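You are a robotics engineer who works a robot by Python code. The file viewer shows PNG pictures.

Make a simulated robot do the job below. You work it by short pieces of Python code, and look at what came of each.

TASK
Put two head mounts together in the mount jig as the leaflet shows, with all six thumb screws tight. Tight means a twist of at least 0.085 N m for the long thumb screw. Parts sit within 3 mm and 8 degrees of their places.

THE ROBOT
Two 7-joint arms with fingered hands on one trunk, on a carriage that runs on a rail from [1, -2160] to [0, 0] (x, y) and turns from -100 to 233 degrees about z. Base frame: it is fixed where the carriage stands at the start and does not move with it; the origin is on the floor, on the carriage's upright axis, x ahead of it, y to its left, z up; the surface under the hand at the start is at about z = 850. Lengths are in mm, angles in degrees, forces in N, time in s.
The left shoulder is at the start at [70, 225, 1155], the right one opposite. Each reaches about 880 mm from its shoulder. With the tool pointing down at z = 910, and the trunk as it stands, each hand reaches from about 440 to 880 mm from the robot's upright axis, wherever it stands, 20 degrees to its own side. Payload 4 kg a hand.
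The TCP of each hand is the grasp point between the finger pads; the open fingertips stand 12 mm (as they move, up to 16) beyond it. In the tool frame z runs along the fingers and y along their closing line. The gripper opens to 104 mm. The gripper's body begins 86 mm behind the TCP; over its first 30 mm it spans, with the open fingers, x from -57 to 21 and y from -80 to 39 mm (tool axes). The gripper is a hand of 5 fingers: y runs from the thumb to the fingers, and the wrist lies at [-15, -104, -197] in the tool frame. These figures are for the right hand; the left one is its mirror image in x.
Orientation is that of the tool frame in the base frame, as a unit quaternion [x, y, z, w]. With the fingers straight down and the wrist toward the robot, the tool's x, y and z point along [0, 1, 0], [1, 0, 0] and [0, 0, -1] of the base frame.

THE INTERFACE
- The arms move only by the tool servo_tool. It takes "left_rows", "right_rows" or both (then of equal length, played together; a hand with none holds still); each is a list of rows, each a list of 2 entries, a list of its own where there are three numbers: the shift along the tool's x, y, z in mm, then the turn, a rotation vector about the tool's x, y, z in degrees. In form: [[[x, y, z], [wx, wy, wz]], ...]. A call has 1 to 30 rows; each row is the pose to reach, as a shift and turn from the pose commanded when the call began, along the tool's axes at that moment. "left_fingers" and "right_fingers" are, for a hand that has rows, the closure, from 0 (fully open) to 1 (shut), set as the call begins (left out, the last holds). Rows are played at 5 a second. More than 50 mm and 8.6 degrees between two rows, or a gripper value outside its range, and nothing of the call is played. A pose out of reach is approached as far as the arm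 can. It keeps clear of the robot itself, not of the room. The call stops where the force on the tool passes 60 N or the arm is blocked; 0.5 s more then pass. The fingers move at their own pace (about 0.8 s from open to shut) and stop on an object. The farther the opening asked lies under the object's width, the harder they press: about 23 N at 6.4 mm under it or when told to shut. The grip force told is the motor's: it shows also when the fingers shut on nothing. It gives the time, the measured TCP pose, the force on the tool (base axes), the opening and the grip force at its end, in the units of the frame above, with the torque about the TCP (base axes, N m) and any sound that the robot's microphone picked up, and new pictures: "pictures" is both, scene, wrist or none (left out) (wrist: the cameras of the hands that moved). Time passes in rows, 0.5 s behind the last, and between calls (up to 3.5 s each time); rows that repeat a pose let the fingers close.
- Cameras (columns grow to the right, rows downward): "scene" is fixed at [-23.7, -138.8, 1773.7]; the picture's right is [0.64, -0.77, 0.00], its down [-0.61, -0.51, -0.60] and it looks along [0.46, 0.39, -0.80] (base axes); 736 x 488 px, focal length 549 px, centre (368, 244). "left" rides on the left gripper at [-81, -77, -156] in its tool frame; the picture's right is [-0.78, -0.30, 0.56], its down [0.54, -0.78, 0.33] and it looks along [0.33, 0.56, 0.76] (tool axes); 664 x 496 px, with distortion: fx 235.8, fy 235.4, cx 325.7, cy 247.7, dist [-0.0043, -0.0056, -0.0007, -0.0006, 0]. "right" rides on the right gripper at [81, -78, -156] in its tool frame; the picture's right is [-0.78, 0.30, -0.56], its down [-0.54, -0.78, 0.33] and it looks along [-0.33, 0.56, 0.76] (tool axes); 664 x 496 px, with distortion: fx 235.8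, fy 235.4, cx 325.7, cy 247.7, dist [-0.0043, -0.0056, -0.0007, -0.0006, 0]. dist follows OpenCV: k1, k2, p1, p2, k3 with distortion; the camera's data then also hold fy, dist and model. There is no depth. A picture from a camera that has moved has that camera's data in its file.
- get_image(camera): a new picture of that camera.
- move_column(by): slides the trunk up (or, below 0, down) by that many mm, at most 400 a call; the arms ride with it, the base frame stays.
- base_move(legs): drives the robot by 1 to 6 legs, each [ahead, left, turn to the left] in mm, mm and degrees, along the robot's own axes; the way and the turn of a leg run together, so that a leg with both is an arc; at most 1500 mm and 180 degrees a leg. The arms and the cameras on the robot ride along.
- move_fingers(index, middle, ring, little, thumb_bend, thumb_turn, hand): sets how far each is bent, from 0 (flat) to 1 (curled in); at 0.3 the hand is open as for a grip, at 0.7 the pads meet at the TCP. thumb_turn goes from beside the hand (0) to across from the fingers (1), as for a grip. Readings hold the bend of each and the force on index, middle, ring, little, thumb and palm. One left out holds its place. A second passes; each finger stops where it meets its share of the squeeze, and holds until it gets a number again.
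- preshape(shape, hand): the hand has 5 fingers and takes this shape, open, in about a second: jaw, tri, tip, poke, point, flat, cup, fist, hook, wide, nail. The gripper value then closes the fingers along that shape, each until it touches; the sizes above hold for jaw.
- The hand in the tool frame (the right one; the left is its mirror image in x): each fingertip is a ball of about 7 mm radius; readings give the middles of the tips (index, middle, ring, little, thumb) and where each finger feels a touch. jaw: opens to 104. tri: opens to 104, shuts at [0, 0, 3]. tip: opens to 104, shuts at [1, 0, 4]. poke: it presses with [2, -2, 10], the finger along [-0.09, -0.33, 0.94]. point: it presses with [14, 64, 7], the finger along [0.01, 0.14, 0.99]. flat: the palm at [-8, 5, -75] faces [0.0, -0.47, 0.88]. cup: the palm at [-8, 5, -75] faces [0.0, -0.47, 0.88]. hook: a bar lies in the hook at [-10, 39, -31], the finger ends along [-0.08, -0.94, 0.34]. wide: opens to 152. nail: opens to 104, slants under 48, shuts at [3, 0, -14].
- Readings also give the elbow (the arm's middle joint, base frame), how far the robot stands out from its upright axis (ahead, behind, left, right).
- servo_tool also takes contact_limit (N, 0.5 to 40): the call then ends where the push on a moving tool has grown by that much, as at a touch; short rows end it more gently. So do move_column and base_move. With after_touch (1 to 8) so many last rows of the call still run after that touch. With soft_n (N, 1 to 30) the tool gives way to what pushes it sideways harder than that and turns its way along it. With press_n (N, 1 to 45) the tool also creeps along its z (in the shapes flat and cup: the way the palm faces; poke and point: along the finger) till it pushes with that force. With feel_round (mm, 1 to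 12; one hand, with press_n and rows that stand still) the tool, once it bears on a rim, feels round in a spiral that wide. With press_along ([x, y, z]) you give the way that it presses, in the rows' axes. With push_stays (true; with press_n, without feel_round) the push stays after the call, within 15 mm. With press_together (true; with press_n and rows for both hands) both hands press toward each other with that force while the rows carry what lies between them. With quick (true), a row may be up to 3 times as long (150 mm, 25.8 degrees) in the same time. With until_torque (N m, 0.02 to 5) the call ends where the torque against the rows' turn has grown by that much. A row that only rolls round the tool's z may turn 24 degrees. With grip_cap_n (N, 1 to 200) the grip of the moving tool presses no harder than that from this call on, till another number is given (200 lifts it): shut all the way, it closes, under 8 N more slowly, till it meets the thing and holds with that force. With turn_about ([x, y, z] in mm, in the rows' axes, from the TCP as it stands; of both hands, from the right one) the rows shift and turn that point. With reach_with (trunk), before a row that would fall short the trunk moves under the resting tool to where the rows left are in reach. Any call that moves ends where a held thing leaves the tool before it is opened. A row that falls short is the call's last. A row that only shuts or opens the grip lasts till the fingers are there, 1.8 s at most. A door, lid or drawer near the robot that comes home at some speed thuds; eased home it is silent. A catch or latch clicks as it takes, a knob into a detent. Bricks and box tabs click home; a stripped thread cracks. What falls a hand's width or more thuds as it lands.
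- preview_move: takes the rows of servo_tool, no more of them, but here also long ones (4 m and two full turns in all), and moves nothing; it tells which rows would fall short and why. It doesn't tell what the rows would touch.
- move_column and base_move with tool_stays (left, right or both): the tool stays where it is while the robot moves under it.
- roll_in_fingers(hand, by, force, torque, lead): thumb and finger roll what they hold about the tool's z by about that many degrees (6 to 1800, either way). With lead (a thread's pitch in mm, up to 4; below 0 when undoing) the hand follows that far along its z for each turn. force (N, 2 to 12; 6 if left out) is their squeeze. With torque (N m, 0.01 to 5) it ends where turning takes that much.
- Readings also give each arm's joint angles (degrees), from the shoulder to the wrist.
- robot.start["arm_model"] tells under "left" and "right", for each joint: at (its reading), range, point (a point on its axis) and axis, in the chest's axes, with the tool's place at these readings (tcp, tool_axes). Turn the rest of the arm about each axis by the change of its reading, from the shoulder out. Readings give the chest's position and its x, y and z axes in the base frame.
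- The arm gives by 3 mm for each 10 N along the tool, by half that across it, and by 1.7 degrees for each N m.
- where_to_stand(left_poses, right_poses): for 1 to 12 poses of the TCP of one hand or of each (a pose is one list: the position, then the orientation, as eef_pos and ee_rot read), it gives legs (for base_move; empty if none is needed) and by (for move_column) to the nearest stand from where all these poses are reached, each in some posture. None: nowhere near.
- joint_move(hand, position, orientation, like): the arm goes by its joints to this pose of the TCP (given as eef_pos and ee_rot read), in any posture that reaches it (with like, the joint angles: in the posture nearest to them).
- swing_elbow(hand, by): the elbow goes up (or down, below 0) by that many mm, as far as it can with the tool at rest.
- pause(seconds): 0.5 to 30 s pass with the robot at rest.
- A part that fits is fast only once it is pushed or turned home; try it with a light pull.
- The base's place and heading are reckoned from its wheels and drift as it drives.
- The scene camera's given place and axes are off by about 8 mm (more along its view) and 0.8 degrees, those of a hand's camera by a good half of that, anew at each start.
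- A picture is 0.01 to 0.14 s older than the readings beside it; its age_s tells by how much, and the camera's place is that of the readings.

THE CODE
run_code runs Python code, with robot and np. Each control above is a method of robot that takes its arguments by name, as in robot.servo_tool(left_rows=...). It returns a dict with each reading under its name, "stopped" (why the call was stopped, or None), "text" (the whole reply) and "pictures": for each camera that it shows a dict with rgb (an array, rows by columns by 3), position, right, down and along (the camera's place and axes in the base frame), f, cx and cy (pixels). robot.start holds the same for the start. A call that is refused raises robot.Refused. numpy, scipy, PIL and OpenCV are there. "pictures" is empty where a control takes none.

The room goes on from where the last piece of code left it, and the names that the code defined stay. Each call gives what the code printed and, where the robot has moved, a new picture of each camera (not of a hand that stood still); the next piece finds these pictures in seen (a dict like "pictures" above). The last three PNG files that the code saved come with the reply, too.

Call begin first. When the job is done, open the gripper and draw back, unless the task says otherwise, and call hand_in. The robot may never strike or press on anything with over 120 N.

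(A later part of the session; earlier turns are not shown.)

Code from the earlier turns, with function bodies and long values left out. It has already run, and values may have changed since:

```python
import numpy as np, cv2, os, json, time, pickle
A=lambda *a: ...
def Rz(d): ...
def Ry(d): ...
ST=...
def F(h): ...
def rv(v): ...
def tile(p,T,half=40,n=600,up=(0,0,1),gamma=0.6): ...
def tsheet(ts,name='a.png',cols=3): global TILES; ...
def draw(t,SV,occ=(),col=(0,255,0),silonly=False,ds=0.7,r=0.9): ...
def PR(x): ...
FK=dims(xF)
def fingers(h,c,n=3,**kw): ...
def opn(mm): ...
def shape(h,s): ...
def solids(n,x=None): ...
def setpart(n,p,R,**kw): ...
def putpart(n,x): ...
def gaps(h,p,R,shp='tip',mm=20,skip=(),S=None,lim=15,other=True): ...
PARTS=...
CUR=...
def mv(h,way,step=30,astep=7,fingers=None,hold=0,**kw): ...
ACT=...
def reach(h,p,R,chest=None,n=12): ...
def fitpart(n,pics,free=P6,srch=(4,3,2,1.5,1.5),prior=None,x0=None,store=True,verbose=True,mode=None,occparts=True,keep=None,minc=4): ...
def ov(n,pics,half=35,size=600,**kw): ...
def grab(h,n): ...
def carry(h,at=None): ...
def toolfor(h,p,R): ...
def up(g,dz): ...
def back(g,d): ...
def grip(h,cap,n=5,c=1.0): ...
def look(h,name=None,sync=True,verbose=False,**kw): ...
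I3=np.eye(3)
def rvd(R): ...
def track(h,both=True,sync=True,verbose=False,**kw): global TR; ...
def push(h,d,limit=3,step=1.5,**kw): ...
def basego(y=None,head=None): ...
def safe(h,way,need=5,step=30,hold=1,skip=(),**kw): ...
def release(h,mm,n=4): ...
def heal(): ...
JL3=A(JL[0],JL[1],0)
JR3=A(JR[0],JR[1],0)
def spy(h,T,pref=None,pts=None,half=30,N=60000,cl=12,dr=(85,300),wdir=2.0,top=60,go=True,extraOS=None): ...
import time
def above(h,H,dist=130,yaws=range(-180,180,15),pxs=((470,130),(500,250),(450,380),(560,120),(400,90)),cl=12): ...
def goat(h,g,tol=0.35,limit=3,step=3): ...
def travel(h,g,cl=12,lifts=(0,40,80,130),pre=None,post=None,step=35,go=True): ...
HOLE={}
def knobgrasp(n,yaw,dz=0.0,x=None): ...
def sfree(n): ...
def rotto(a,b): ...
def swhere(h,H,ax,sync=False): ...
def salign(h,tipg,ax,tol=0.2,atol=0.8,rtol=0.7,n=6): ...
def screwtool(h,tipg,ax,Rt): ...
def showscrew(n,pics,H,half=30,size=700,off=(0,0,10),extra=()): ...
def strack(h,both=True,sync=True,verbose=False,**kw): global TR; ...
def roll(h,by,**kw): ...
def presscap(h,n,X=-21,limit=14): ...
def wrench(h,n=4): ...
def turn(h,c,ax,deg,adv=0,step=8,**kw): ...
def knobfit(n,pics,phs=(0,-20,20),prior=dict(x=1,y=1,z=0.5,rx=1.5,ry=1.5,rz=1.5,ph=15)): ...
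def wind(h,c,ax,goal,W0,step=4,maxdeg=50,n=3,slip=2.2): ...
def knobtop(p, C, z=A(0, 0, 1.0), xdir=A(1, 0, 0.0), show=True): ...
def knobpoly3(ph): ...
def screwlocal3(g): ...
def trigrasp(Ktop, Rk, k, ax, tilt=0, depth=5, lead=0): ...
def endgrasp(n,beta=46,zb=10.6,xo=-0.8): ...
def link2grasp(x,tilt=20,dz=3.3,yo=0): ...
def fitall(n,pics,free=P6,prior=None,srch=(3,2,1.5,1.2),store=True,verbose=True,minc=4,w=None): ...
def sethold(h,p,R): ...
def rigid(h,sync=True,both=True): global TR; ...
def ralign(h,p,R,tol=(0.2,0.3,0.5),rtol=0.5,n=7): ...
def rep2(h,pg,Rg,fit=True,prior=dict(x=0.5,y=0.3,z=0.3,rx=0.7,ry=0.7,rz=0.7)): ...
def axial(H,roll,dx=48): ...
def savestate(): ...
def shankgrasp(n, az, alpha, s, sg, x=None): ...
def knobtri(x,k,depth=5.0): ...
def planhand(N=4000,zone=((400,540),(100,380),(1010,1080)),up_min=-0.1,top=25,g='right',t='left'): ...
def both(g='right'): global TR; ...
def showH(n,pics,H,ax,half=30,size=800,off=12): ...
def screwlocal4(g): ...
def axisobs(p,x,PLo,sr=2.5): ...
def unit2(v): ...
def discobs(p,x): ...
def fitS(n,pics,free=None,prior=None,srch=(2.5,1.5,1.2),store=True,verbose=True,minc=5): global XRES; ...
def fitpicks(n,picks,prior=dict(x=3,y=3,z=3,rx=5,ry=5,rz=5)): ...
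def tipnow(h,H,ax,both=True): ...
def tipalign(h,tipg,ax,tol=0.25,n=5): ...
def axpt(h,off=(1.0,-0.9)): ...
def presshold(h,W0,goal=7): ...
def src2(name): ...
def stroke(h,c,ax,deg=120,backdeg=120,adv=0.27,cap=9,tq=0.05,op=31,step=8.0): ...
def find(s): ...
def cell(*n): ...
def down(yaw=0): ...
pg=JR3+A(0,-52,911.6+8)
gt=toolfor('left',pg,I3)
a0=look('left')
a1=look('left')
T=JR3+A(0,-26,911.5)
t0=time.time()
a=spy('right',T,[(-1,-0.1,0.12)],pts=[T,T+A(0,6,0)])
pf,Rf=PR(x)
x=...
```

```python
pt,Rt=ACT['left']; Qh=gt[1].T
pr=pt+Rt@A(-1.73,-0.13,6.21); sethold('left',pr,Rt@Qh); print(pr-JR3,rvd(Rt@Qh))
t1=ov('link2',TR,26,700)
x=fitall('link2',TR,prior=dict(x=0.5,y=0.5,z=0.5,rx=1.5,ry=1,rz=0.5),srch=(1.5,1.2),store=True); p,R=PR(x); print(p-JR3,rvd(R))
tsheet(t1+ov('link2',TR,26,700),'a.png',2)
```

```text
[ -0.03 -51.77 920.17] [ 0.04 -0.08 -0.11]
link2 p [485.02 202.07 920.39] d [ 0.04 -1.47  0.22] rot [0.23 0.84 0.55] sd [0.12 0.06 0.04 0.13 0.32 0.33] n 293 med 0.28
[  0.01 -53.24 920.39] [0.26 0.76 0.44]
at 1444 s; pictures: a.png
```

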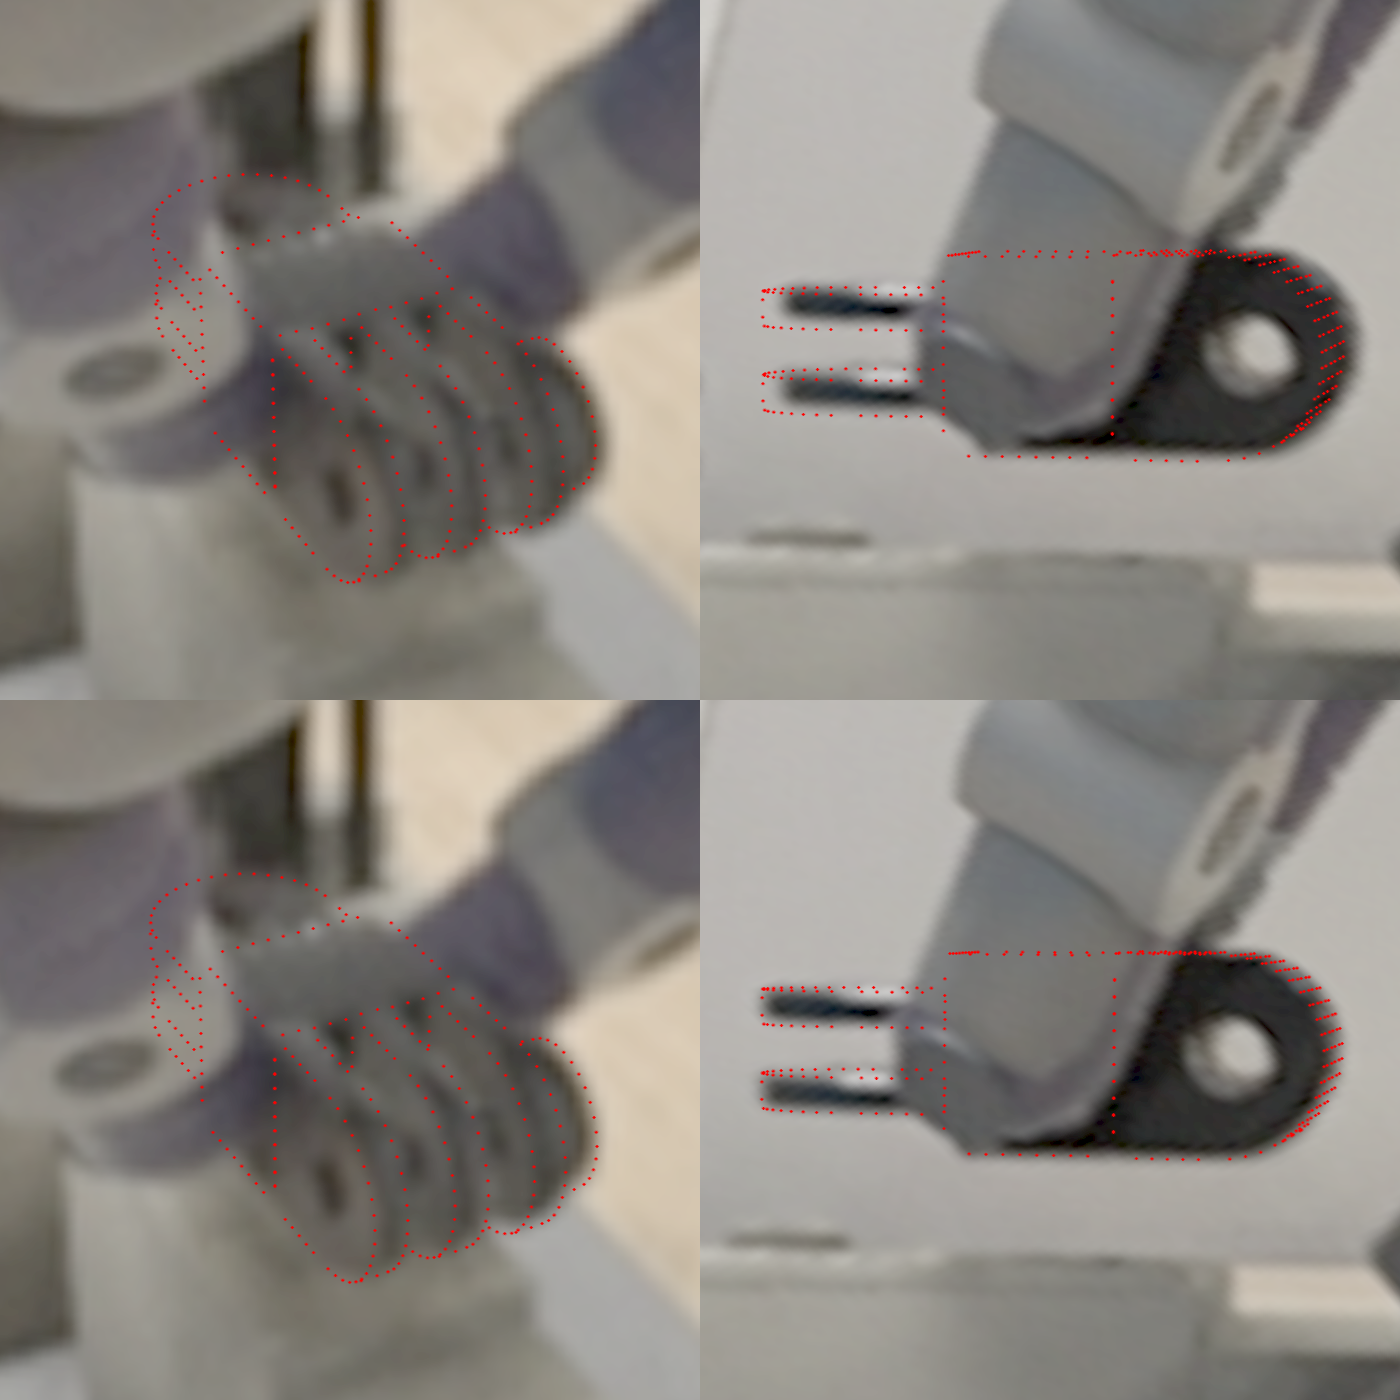

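```python
sethold('left',JR3+A(-0.02,-53.1,920.35),rv(np.radians([0.2,0.4,0.1])))
pg=JR3+A(0.1,-49,913.3)
ralign('left',pg,I3,tol=(0.3,0.7,0.6),rtol=0.5,n=5)
rep2('left',pg,I3)
push('left',(0,0,-2.3),limit=2,step=0.7)
pg=JR3+A(0.1,-49,911.7)
rep2('left',pg,I3)
tsheet([draw(t,solids('fork1'),col=(0,255,0),ds=1.5) for t in ov('link2',TR,35,800,T=T+A(0,-10,0))],'a.png',2)
```

```text
ralign 3 err [0.14 0.11 0.02] rot [-0.12  0.37 -0.09]
 rigid [-0.14 -0.1   0.  ] [ 0.12 -0.36  0.1 ] F [ 0.1 -0.2  0. ] cmd-act [-0.   -0.01 -0.02]
 fit   [-0.34 -0.36  0.25] [ 0.39 -0.69  1.01] 286 0.28
 push moved [ 0.05 -0.89 -1.21] F [-0.4 -0.4  1.1] T [-0.02  0.02  0.  ] stop None open 12.0
 rigid [0.12 0.21 0.2 ] [ 0.1  -0.34  0.1 ] F [-0.4 -0.4  1.1] cmd-act [-0.26 -0.33 -0.92]
 fit   [-0.01  0.04  0.4 ] [ 0.11 -0.7   0.91] 253 0.26
at 1447 s; pictures: scene, left, a.png
```

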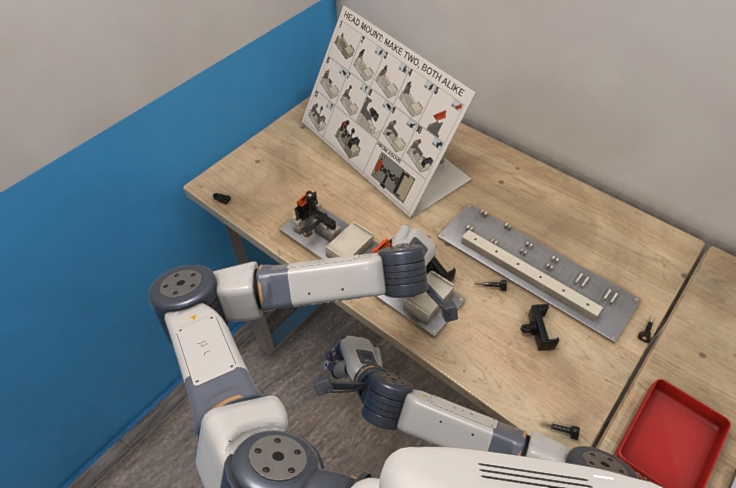

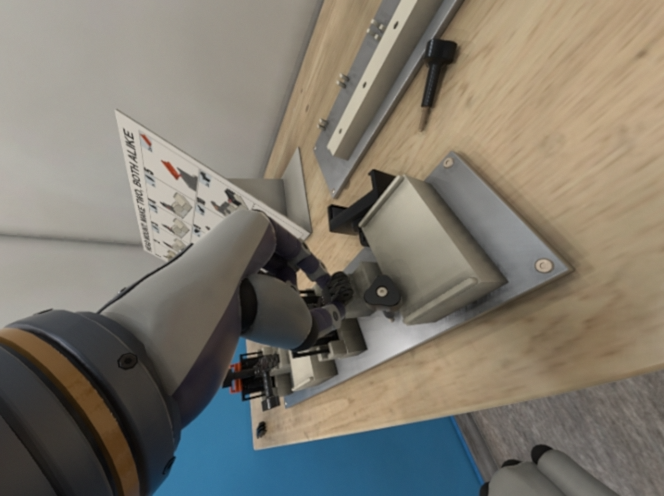

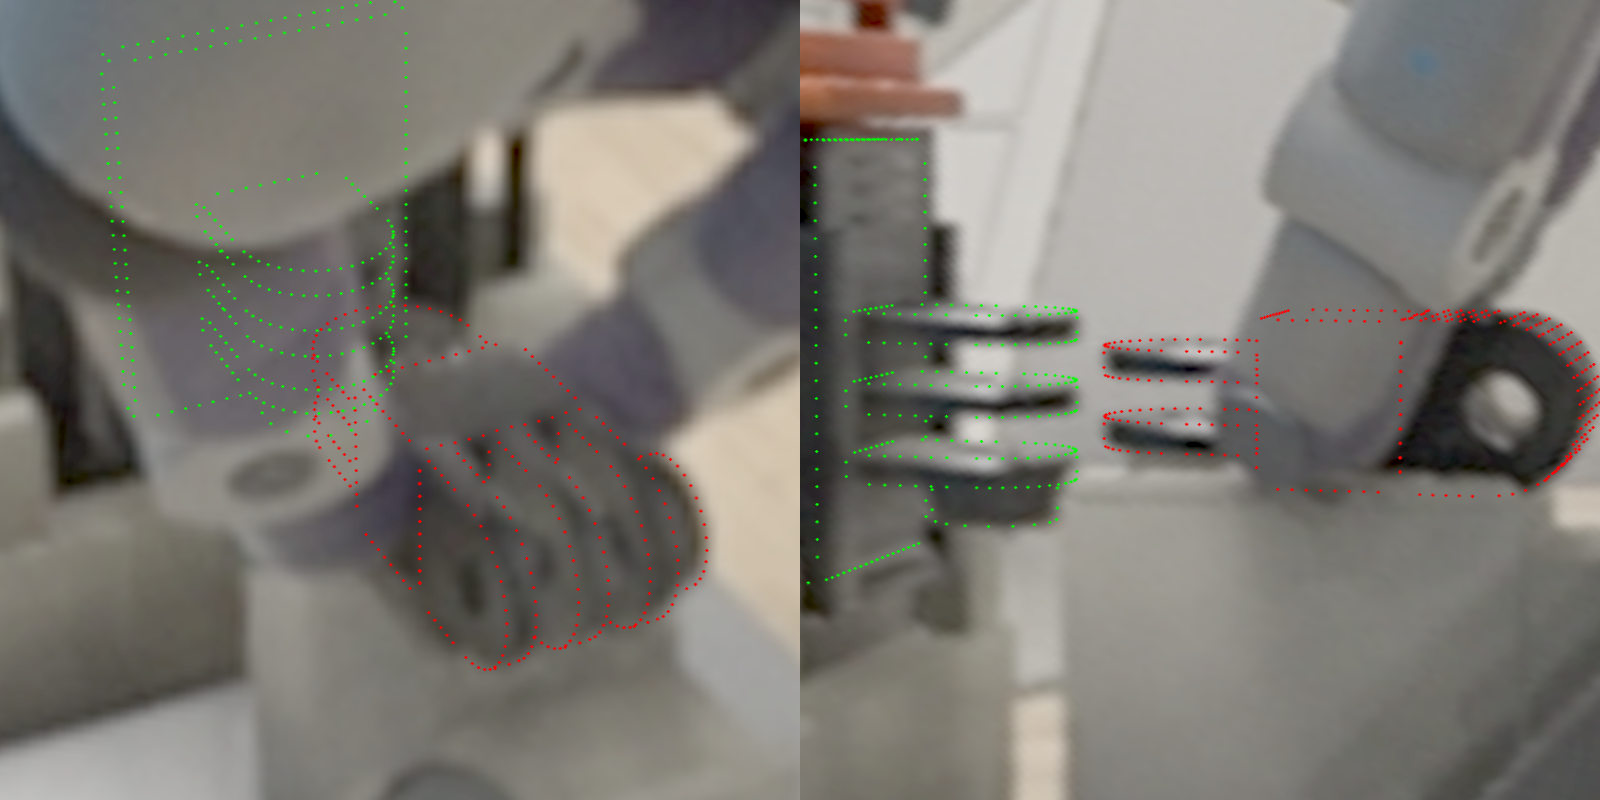

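```python
pg=JR3+A(0.15,-31.3,911.8)
push('left',(0.2,8,0),limit=3,step=1.2)
rep2('left',pg,I3)
t1=[draw(t,solids('fork1'),col=(0,255,0),ds=1.5) for t in ov('link2',TR,35,800,T=T+A(0,-6,0))][1:]
if not ST['stopped']:
    push('left',(0,9,0),limit=3,step=1.5)
    rep2('left',pg,I3)
tsheet(t1+[draw(t,solids('fork1'),col=(0,255,0),ds=1.5) for t in ov('link2',TR,35,800,T=T+A(0,-6,0))][1:],'a.png',2)
```

```text
push moved [-0.33  7.14  0.49] F [-0.3  0.   0.9] T [0.03 0.   0.  ] stop None open 12.1
 rigid [ 0.27 -9.92 -0.36] [ 0.1  -0.3   0.13] F [-0.3  0.   0.9] cmd-act [-0.27  0.1  -0.46]
 fit   [ 0.18 -9.92  0.09] [-0.16 -0.95  0.63] 249 0.21
 push moved [-0.31  8.03  1.04] F [ 1.4 -1.6  2.6] T [-0.03 -0.01  0.01] stop None open 13.2
 rigid [ 0.09 -0.99 -0.16] [ 0.09 -0.37  0.09] F [ 1.4 -1.6  2.6] cmd-act [-0.08  0.17 -0.66]
 fit   [ 0.21 -1.08  0.51] [-0.38 -1.5   1.71] 200 0.25
at 1451 s; pictures: scene, left, a.png
```

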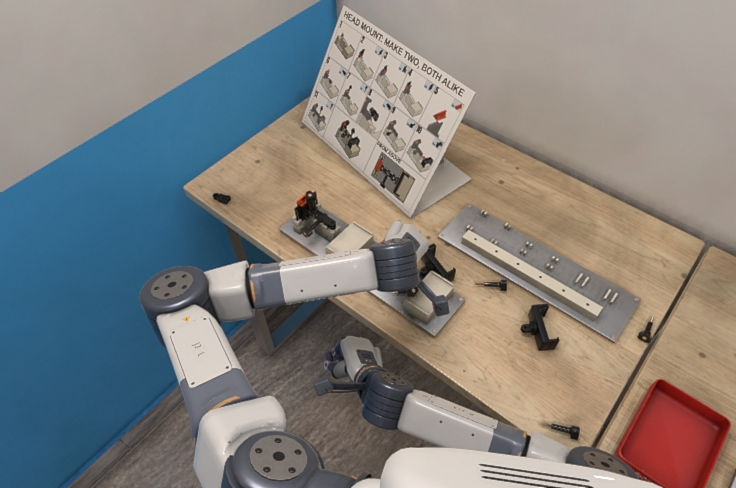

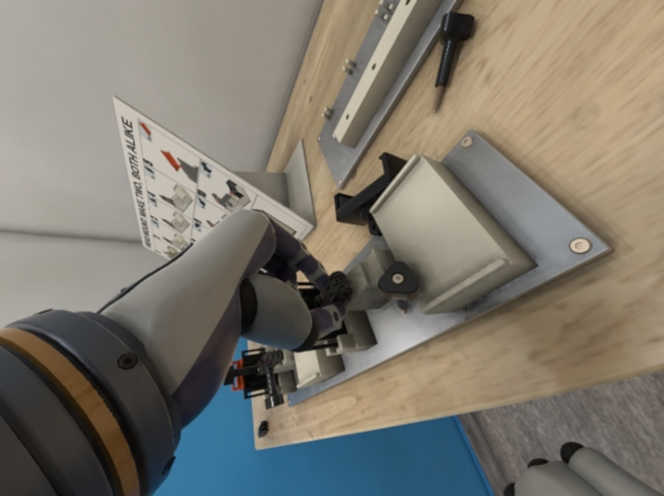

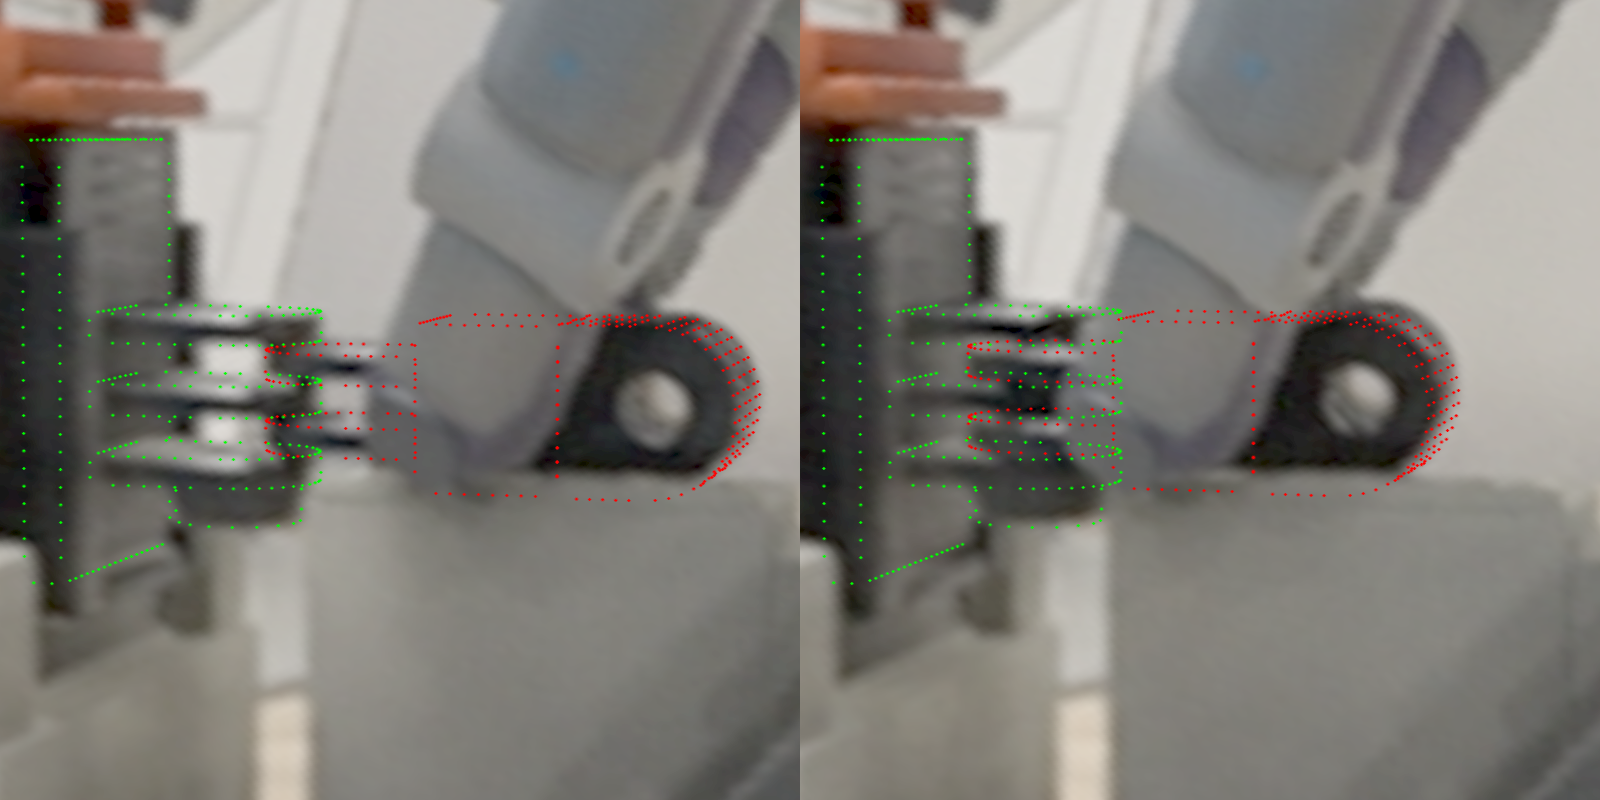

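```python
mv('left',CUR['left'][0]+A(0.2,0,0.8),hold=1); print(F('left'))
push('left',(0,3.2,0),limit=2.5,step=0.7)
rep2('left',pg,I3)
x=fitpart('fork1',TR[1:],free=['y','z','rx'],srch=(2,1.5,1.5),prior=dict(y=0.5,z=0.5,rx=2),store=False)
pf,Rf=PR(x); print('hole',pf+Rf@A(0,-FK['c'],FK['zc'])-JR3,rvd(Rf))
tsheet([draw(t,solids('fork1',x),col=(0,255,0),ds=1.5) for t in ov('link2',TR,35,800,T=T+A(0,-6,0))],'a.png',2)
```

```text
[ 0.5 -0.6  0.9]
  >> stopped in row 5 (left hand): the force on the tool changed by as much as was asked; the commanded pose now lies on the row's line, as far along as the tool got
 push moved [-0.88  0.68  0.77] F [ 0.4 -0.8  0.1] T [ 0.03 -0.01 -0.01] stop stopped in row 5 (left hand): the force on the tool changed by as much as was asked; the commanded pose now lies on the row's line, as far along as the tool got open 11.6
 rigid [0.11 0.74 0.16] [ 0.09 -0.31  0.12] F [ 0.4 -0.8  0.1] cmd-act [-0.78 -0.88  0.59]
 fit   [-0.75  1.2   0.86] [-0.71 -2.14 -0.28] 206 0.25
fork1 p [485.27 253.43 896.68] d [0.   0.53 0.26] rot [-1.76  0.    0.  ] sd [0.28 0.36 1.16] n 12 med 0.12
hole [  0.16 -16.17 912.33] [-1.46 -0.21 -0.16]
at 1453 s; pictures: scene, a.png
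```

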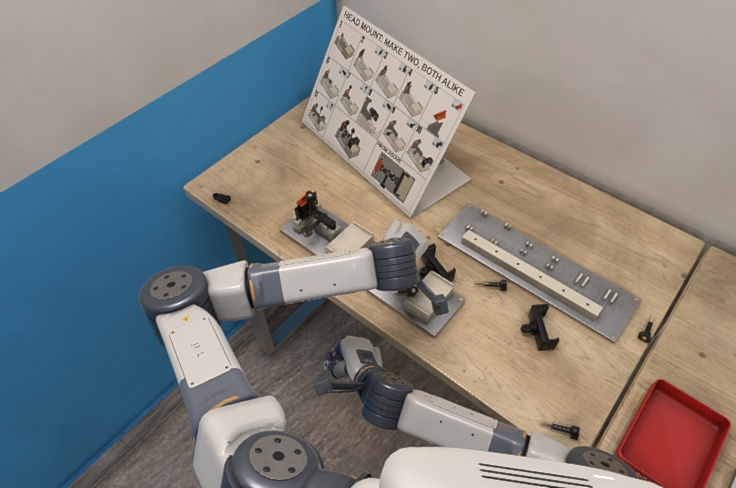

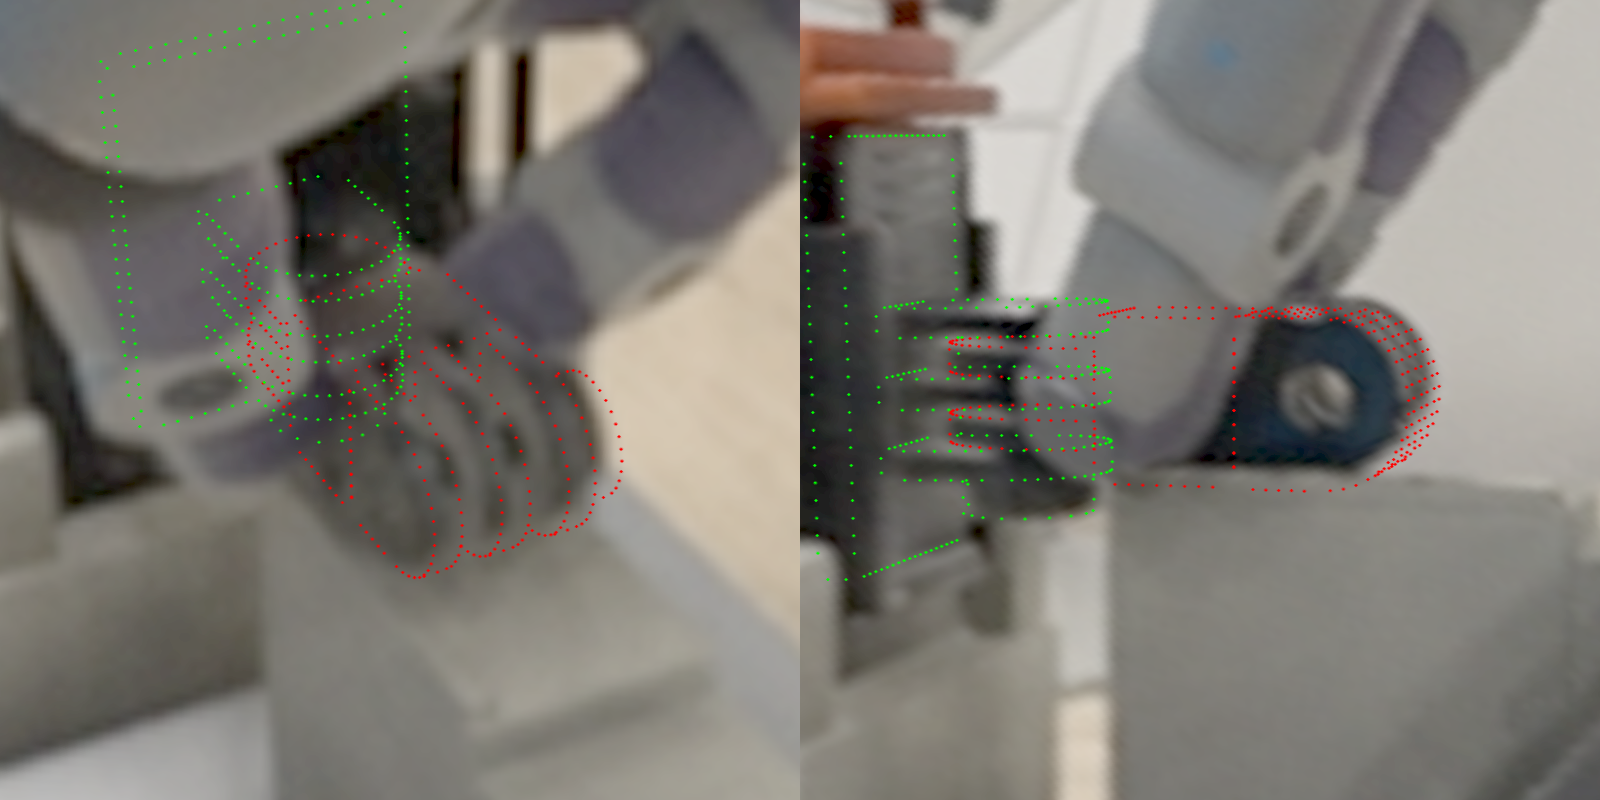

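```python
rigid('left',both=False)
mv('left',CUR['left'][0]+A(0.3,-1.7,-0.6),hold=2)
rep2('left',pg,I3)
release('left',26)
mv('left',back(CUR['left'],12),step=4); mv('left',back(CUR['left'],30),step=15,hold=1)
a=look('left'); b=look('right',sync=False)
setpart('link2',pg,I3)
fitall('link2',[a,b],free=['x','y','rz','z','rx'],prior=dict(x=1,y=1,z=0.4,rz=2,rx=1)); p,R=PR(PARTS['link2']); print(p-JR3,rvd(R),p+R@A(0,14,0)-JR3)
x=fitpart('fork1',[b],free=['y','z','rx'],srch=(2,1.5,1.5),prior=dict(y=0.5,z=0.5,rx=2),store=False)
pf,Rf=PR(x); print('hole',pf+Rf@A(0,-FK['c'],FK['zc'])-JR3,rvd(Rf))
H=JR3+A(0.15,-17.2,919)
c=above('left',H,dist=150)
tsheet(ov('link2',[a,b],35,620,T=T+A(0,-6,0))+([tile(c,H,20,620,gamma=0.4)] if c else []),'a.png',3)
```

```text
rigid [ 0.77 -0.01 -0.62] [ 0.11 -0.33  0.12] F [-0.2 -0.4  0.1] cmd-act [-0.36 -0.95  0.2 ]
 fit   [ 0.41  0.38 -0.67] [-0.74 -1.26  0.98] 149 0.41
link2 p [484.85 224.66 912.09] d [-0.31  0.65  0.29] rot [-0.92  0.   -2.14] sd [0.08 0.07 0.31 0.04 0.17] n 442 med 0.24
[ -0.16 -30.65 912.09] [-0.92  0.   -2.14] [  0.36 -16.66 911.87]
fork1 p [485.27 253.1  896.56] d [0.   0.2  0.14] rot [-0.74  0.    0.  ] sd [0.27 0.35 1.16] n 18 med 0.31
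hole [  0.16 -16.78 911.95] [-0.43 -0.21 -0.16]
 above: ang 30 cam-H [  1.04  -4.15 151.38] clear 16
at 1460 s; pictures: scene, left, a.png
```

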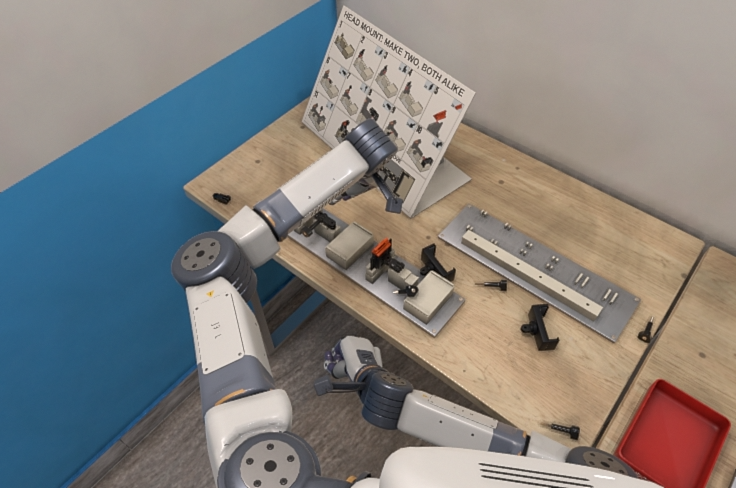

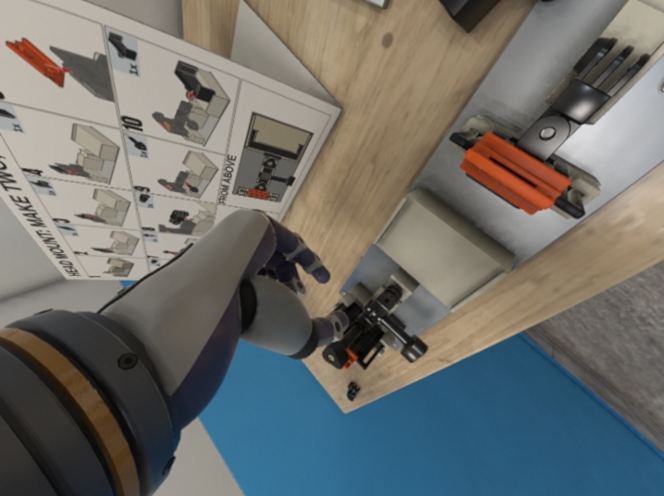

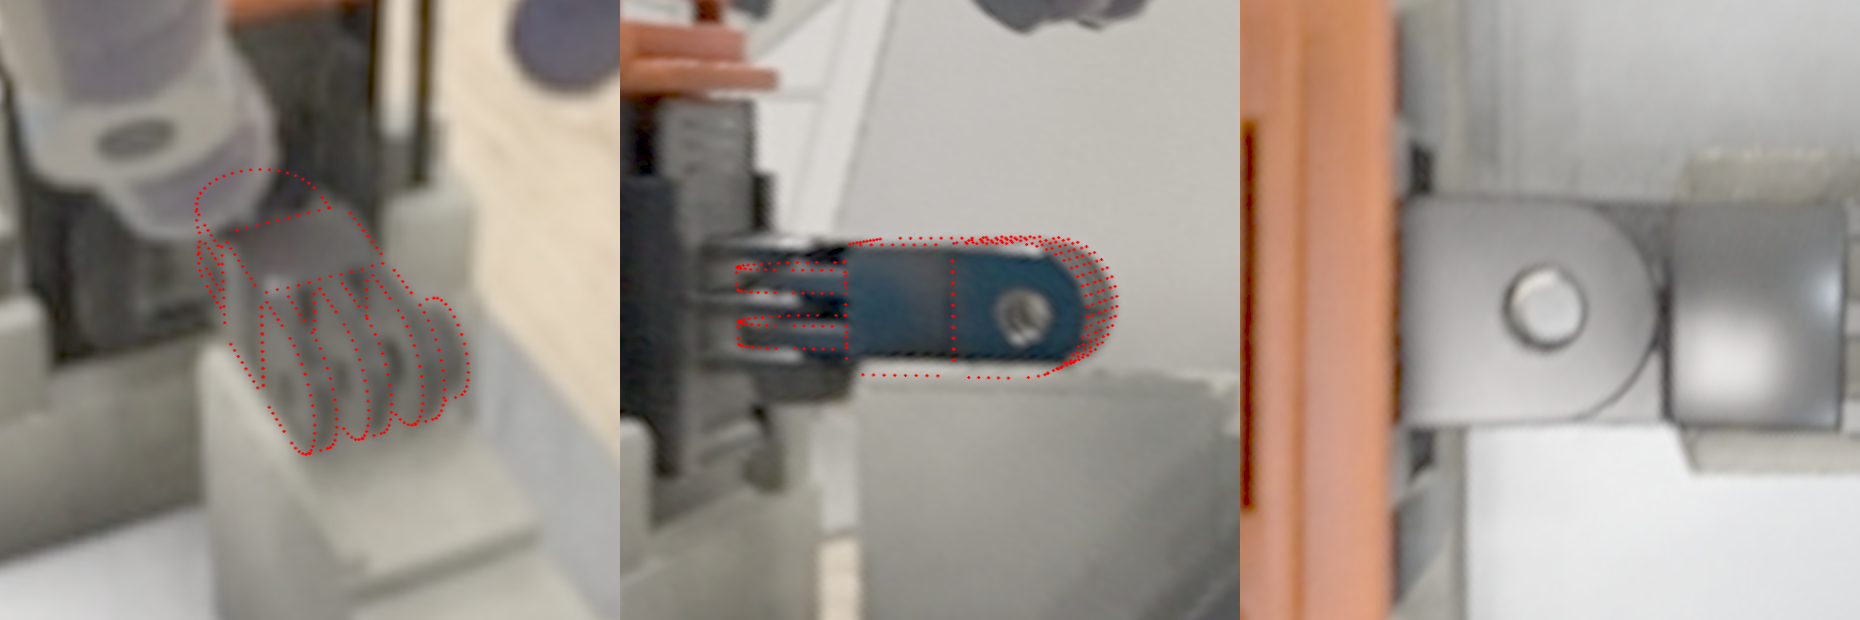

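```python
HOLE['R1']=JR3+A(0.28,-16.9,919)
setpart('link2',JR3+A(0.0,-30.9,911.85),Rz(-1))
savestate()
ps,Rs=PR(PARTS['screw2']); K=ps+Rs@A(0,0,38); print(ps,Rs[:,2],K)
for yaw in (-90,-60,-30,0,30):
    g=knobgrasp('screw2',yaw); print(yaw,g[1][:,1],gaps('left',*g,mm=30,lim=20),reach('left',*g,n=4))
for k in range(3):
    g=knobtri((ps,Rs),k); print(k,g[1][:,1],gaps('left',*g,shp='tri',mm=30,lim=20),reach('left',*g,n=4))
```

```text
[460.17 189.63 876.52] [ 0.07 -0.69  0.72] [462.67 163.51 904.01]
-90 [ 0.07 -0.72 -0.69] {'static': (-7.3, [0, 33, -13]), 'screw2': (4.2, [0, 22, 4])} (35, array([  97.,   41., -109.,   96.,   89.,  -80.,  -42.]), array([ 239.,  296., 1203.]))
-60 [ 0.9  -0.27 -0.34] {'static': (-4.6, [0, 22, 4]), 'screw2': (4.2, [0, 22, 4])} (21, array([ 67.,  48., -78., 117.,  36., -94.,  16.]), array([ 191.,  316., 1087.]))
-30 [ 0.9  -0.27 -0.34] {'static': (-4.6, [0, 22, 4]), 'screw2': (4.2, [0, 22, 4])} None
0 [ 0.9  -0.27 -0.34] {'static': (-4.6, [0, 22, 4]), 'screw2': (4.2, [0, 22, 4])} (11, array([ 21., -10.,  -1., 117., 153., 100., 119.]), array([168.,   2., 871.]))
30 [0.82 0.45 0.35] {'static': (-7.7, [0, -23, 3]), 'screw2': (4.2, [0, 22, 4])} (18, array([ 16.,   6., -27., 114., -53., -97.,  16.]), array([123.,  85., 856.]))
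0 [-0.82 -0.45 -0.35] {'static': (-6.9, [8, 30, -6]), 'screw2': (5.1, [-8, 22, 4])} (4, array([  89.,   25., -107.,   72.,  -80.,  111.,   83.]), array([ 306.,  222., 1167.]))
1 [ 0.9  -0.27 -0.34] {'static': (-6.6, [-8, 26, -1]), 'screw2': (5.1, [-8, 22, 4])} (19, array([ 108.,   41., -128.,  117.,   51.,  -72.,   39.]), array([ 229.,  296., 1249.]))
2 [-0.07  0.72  0.69] {'static': (-8.1, [0, -27, -6]), 'screw2': (5.1, [-8, 22, 4]), 'link2': (17.5, [-8, 22, 4])} None
at 1460 s; pictures: none, as the robot has not moved
```

```python
def kpinch(x,y0,spin,tilt,dz=1.0):
    ps,Rs=x; z=-Rs[:,2]; best=max([(s*(Rs@Rz(120*k)[:,0])@y0,s*(Rs@Rz(120*k)[:,0]),s) for k in range(3) for s in(1,-1)],key=lambda v:v[0])
    y=rv(np.radians(spin)*z)@best[1]; Rt=np.array([np.cross(y,z),y,z]).T@Ry(tilt); c=ps+Rs[:,2]*(37.6+dz)+y*best[2]*1.7*np.cos(np.radians(3*spin))
    return (c-Rt@A(0,0,3.3),Rt)
for spin in (-20,-10,0,10,20):
    for tilt in (-25,-12,0,12):
        g=kpinch((ps,Rs),A(1,-0.3,-0.3),spin,tilt); print(spin,tilt,g[1][:,1],g[1][:,2],gaps('left',*g,mm=27,lim=15))
```

```text
-20 -25 [ 0.99 -0.03 -0.12] [-0.1   0.32 -0.94] {'static': (1.6, [0, 20, 4]), 'screw2': (2.4, [0, 20, 4])}
-20 -12 [ 0.99 -0.03 -0.12] [-0.09  0.52 -0.85] {'static': (1.6, [0, 20, 4]), 'screw2': (2.4, [0, 20, 4])}
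-20 0 [ 0.99 -0.03 -0.12] [-0.07  0.69 -0.72] {'static': (1.6, [0, 20, 4]), 'screw2': (2.5, [0, 20, 4])}
-20 12 [ 0.99 -0.03 -0.12] [-0.04  0.82 -0.57] {'static': (1.5, [0, 20, 4]), 'screw2': (2.5, [0, -21, 3])}
-10 -25 [ 0.96 -0.15 -0.23] [-0.17  0.32 -0.93] {'static': (-1.0, [0, 20, 4]), 'screw2': (2.6, [0, 20, 4])}
-10 -12 [ 0.96 -0.15 -0.23] [-0.12  0.52 -0.84] {'static': (-1.0, [0, 20, 4]), 'screw2': (2.6, [0, 20, 4])}
-10 0 [ 0.96 -0.15 -0.23] [-0.07  0.69 -0.72] {'static': (-1.0, [0, 20, 4]), 'screw2': (2.6, [0, 20, 4])}
-10 12 [ 0.96 -0.15 -0.23] [-0.01  0.82 -0.57] {'static': (-0.9, [0, 20, 4]), 'screw2': (2.6, [0, 20, 4])}
0 -25 [ 0.9  -0.27 -0.34] [-0.24  0.34 -0.91] {'static': (-3.5, [0, 20, 4]), 'screw2': (2.7, [0, 20, 4])}
0 -12 [ 0.9  -0.27 -0.34] [-0.15  0.53 -0.83] {'static': (-3.5, [0, 20, 4]), 'screw2': (2.7, [0, 20, 4])}
0 0 [ 0.9  -0.27 -0.34] [-0.07  0.69 -0.72] {'static': (-3.4, [0, 20, 4]), 'screw2': (2.7, [0, 20, 4])}
0 12 [ 0.9  -0.27 -0.34] [ 0.03  0.81 -0.58] {'static': (-3.3, [0, 20, 4]), 'screw2': (2.7, [0, 20, 4])}
10 -25 [ 0.81 -0.39 -0.44] [-0.31  0.36 -0.88] {'static': (-5.4, [0, 20, 4]), 'screw2': (2.7, [0, 20, 4])}
10 -12 [ 0.81 -0.39 -0.44] [-0.19  0.54 -0.82] {'static': (-5.3, [0, 20, 4]), 'screw2': (2.6, [0, 20, 4])}
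10 0 [ 0.81 -0.39 -0.44] [-0.07  0.69 -0.72] {'static': (-5.4, [0, 20, 4]), 'screw2': (2.6, [0, 20, 4])}
10 12 [ 0.81 -0.39 -0.44] [ 0.06  0.8  -0.6 ] {'static': (-5.4, [0, 20, 4]), 'screw2': (2.6, [0, 20, 4])}
20 -25 [ 0.7  -0.49 -0.53] [-0.36  0.4  -0.84] {'static': (-6.5, [0, 20, 4]), 'screw2': (2.4, [0, -21, 3])}
20 -12 [ 0.7  -0.49 -0.53] [-0.21  0.56 -0.8 ] {'static': (-6.5, [0, 20, 4]), 'screw2': (2.5, [0, -21, 3])}
20 0 [ 0.7  -0.49 -0.53] [-0.07  0.69 -0.72] {'static': (-6.4, [0, 20, 4]), 'screw2': (2.5, [0, -21, 3])}
20 12 [ 0.7  -0.49 -0.53] [ 0.08  0.78 -0.61] {'static': (-6.6, [0, 22, 1]), 'screw2': (2.5, [0, -21, 3])}
at 1460 s; pictures: none, as the robot has not moved
```

```python
g=kpinch((ps,Rs),A(1,-0.3,-0.3),-22,-12,1.5); print(gaps('left',*g,mm=27,lim=25),reach('left',*g,n=4))
mv('left',up(CUR['left'],30),step=15)
travel('left',back(g,60),lifts=(0,30,60))
fingers('left',opn(27)); a=look('left')
mv('left',back(g,28),step=15,hold=1); a2=look('left'); b=look('right',sync=False)
print(ST['left_joint angles'],a2['nloc'],b['nloc'])
x=fitS('screw2',[a,a2,b],prior=dict(x=1.5,y=1.5,z=1,rx=3,ry=3,ph=10),srch=(4,3,2,1.5))
tsheet(ov('screw2',[a,a2,b],42,620),'a.png',3)
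```

```text
{'static': (1.6, [0, -21, 3]), 'screw2': (2.4, [0, 20, 4])} (20, array([  79.,   52.,  -92.,  120., -144.,   89., -132.]), array([ 187.,  329., 1131.]))
 travel left lift 30 clear 48 qm 7
[64.4, 47.7, -71.2, 120.6, 31.8, -99.1, 38.3] (63, 711) (36, 630)
screw2 p [461.05 189.59 876.69] d [ 0.88 -0.04  0.17] rot [ 0.59 -1.49  0.  ] ph 1.0 sd [0.26 0.06 0.07 1.49 0.13 0.5 ] n 188 med 0.28 axis obs [23] disc 2 xres 0.55
at 1466 s; pictures: scene, left, a.png
```

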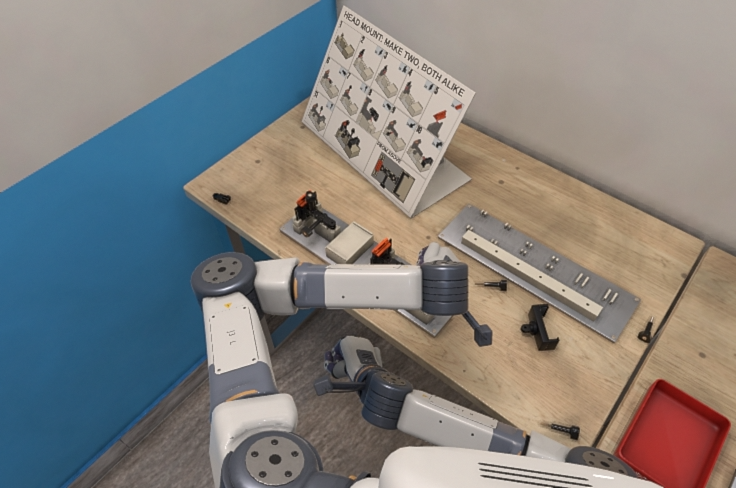

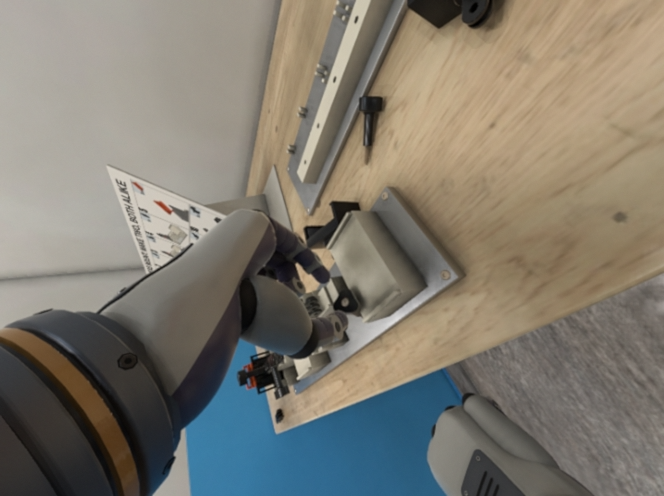

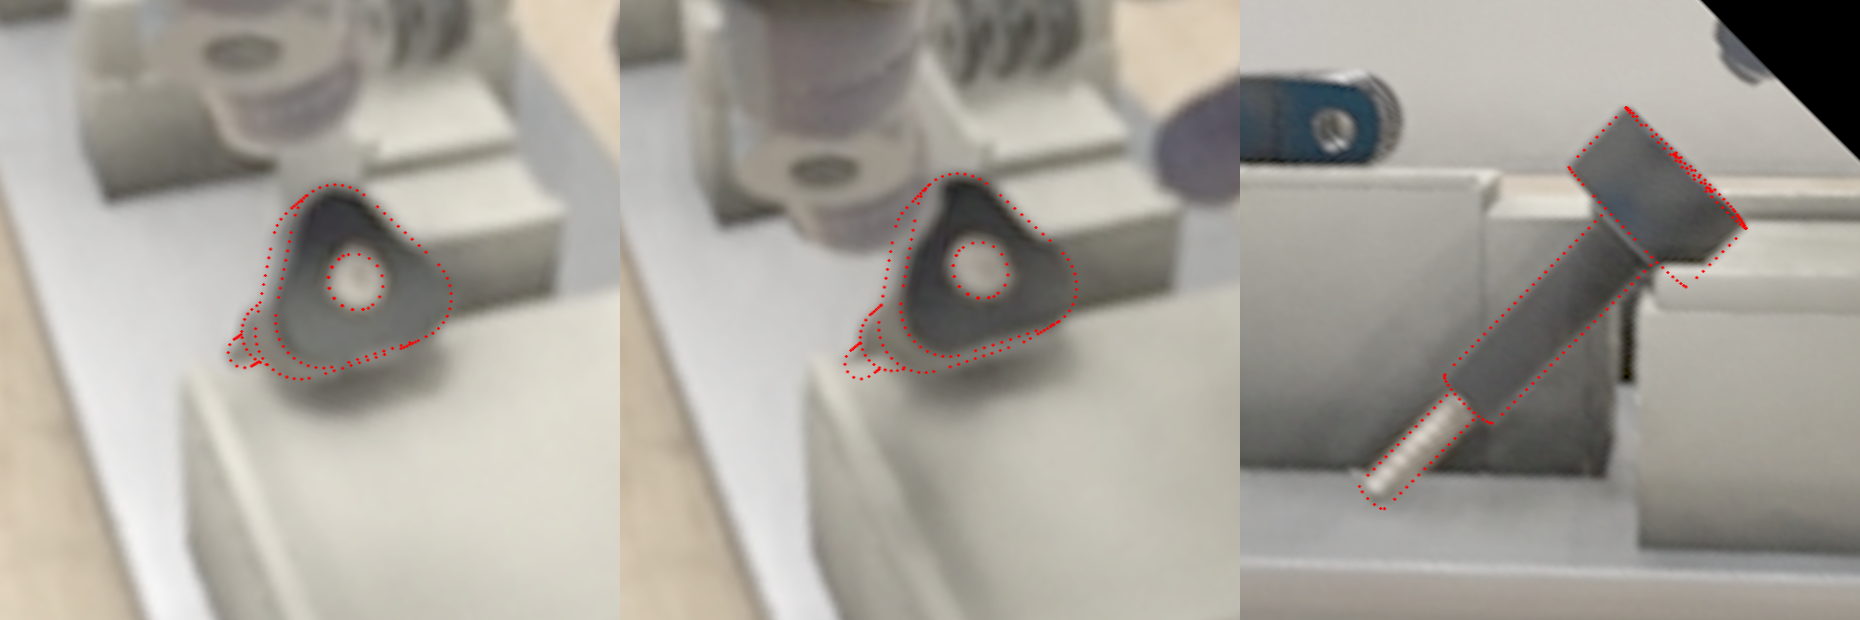

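```python
ps,Rs=PR(PARTS['screw2'])
best=max([(gaps('left',*kpinch((ps,Rs),A(1,-0.3,-0.3),sp,-12,1.8),mm=27,lim=15)['static'][0],sp) for sp in range(-26,-12,2)]); print(best)
g=kpinch((ps,Rs),A(1,-0.3,-0.3),best[1],-12,1.8); g=up(g,0.5); print(gaps('left',*g,mm=27,lim=25))
mv('left',back(g,14),step=10,hold=1); look('left')
goat('left',g,tol=0.45,limit=2.5)
print(ST['left_finger forces'])
grip('left',8,n=8); print(ST['left_touch'])
a=look('left'); b=look('right',sync=False)
x=fitS('screw2',[a,b],prior=dict(x=1.5,y=1,z=1,rx=3,ry=3,ph=15),srch=(4,3,2,1.5)); grab('left','screw2')
tsheet(ov('screw2',[a,b],42,700),'a.png',2)
```

```text
(1.9, -16)
{'static': (2.4, [0, 20, 4]), 'screw2': (2.4, [0, 20, 4])}
  at goal err (tool axes) [ 0.01 -0.03  0.52] rot [0.12 0.09 0.03] F [-0.8  0.7  0.8]
[0.2, 0.0, 0.0, 0.1, 0.0, 0.0]
grip left open 15.6 force 8.2 [7.3, 0.1, 0.0, 0.1, 7.1, 0.0] tips [0.6, 15.3, 3.4] [-0.1, -16.6, 3.8] F [-0.4 -0.1  0.4]
[[-0.9, 11.8, 4.0], None, None, None, [-2.7, -10.7, 2.6]]
screw2 p [461.58 189.03 876.77] d [ 0.53 -0.57  0.08] rot [-0.28 -0.64  0.  ] ph 9.6 sd [0.8  0.08 0.11 2.42 0.15 1.48] n 100 med 0.11 axis obs [23] disc 1 xres 0.56
at 1471 s; pictures: scene, left, a.png
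```

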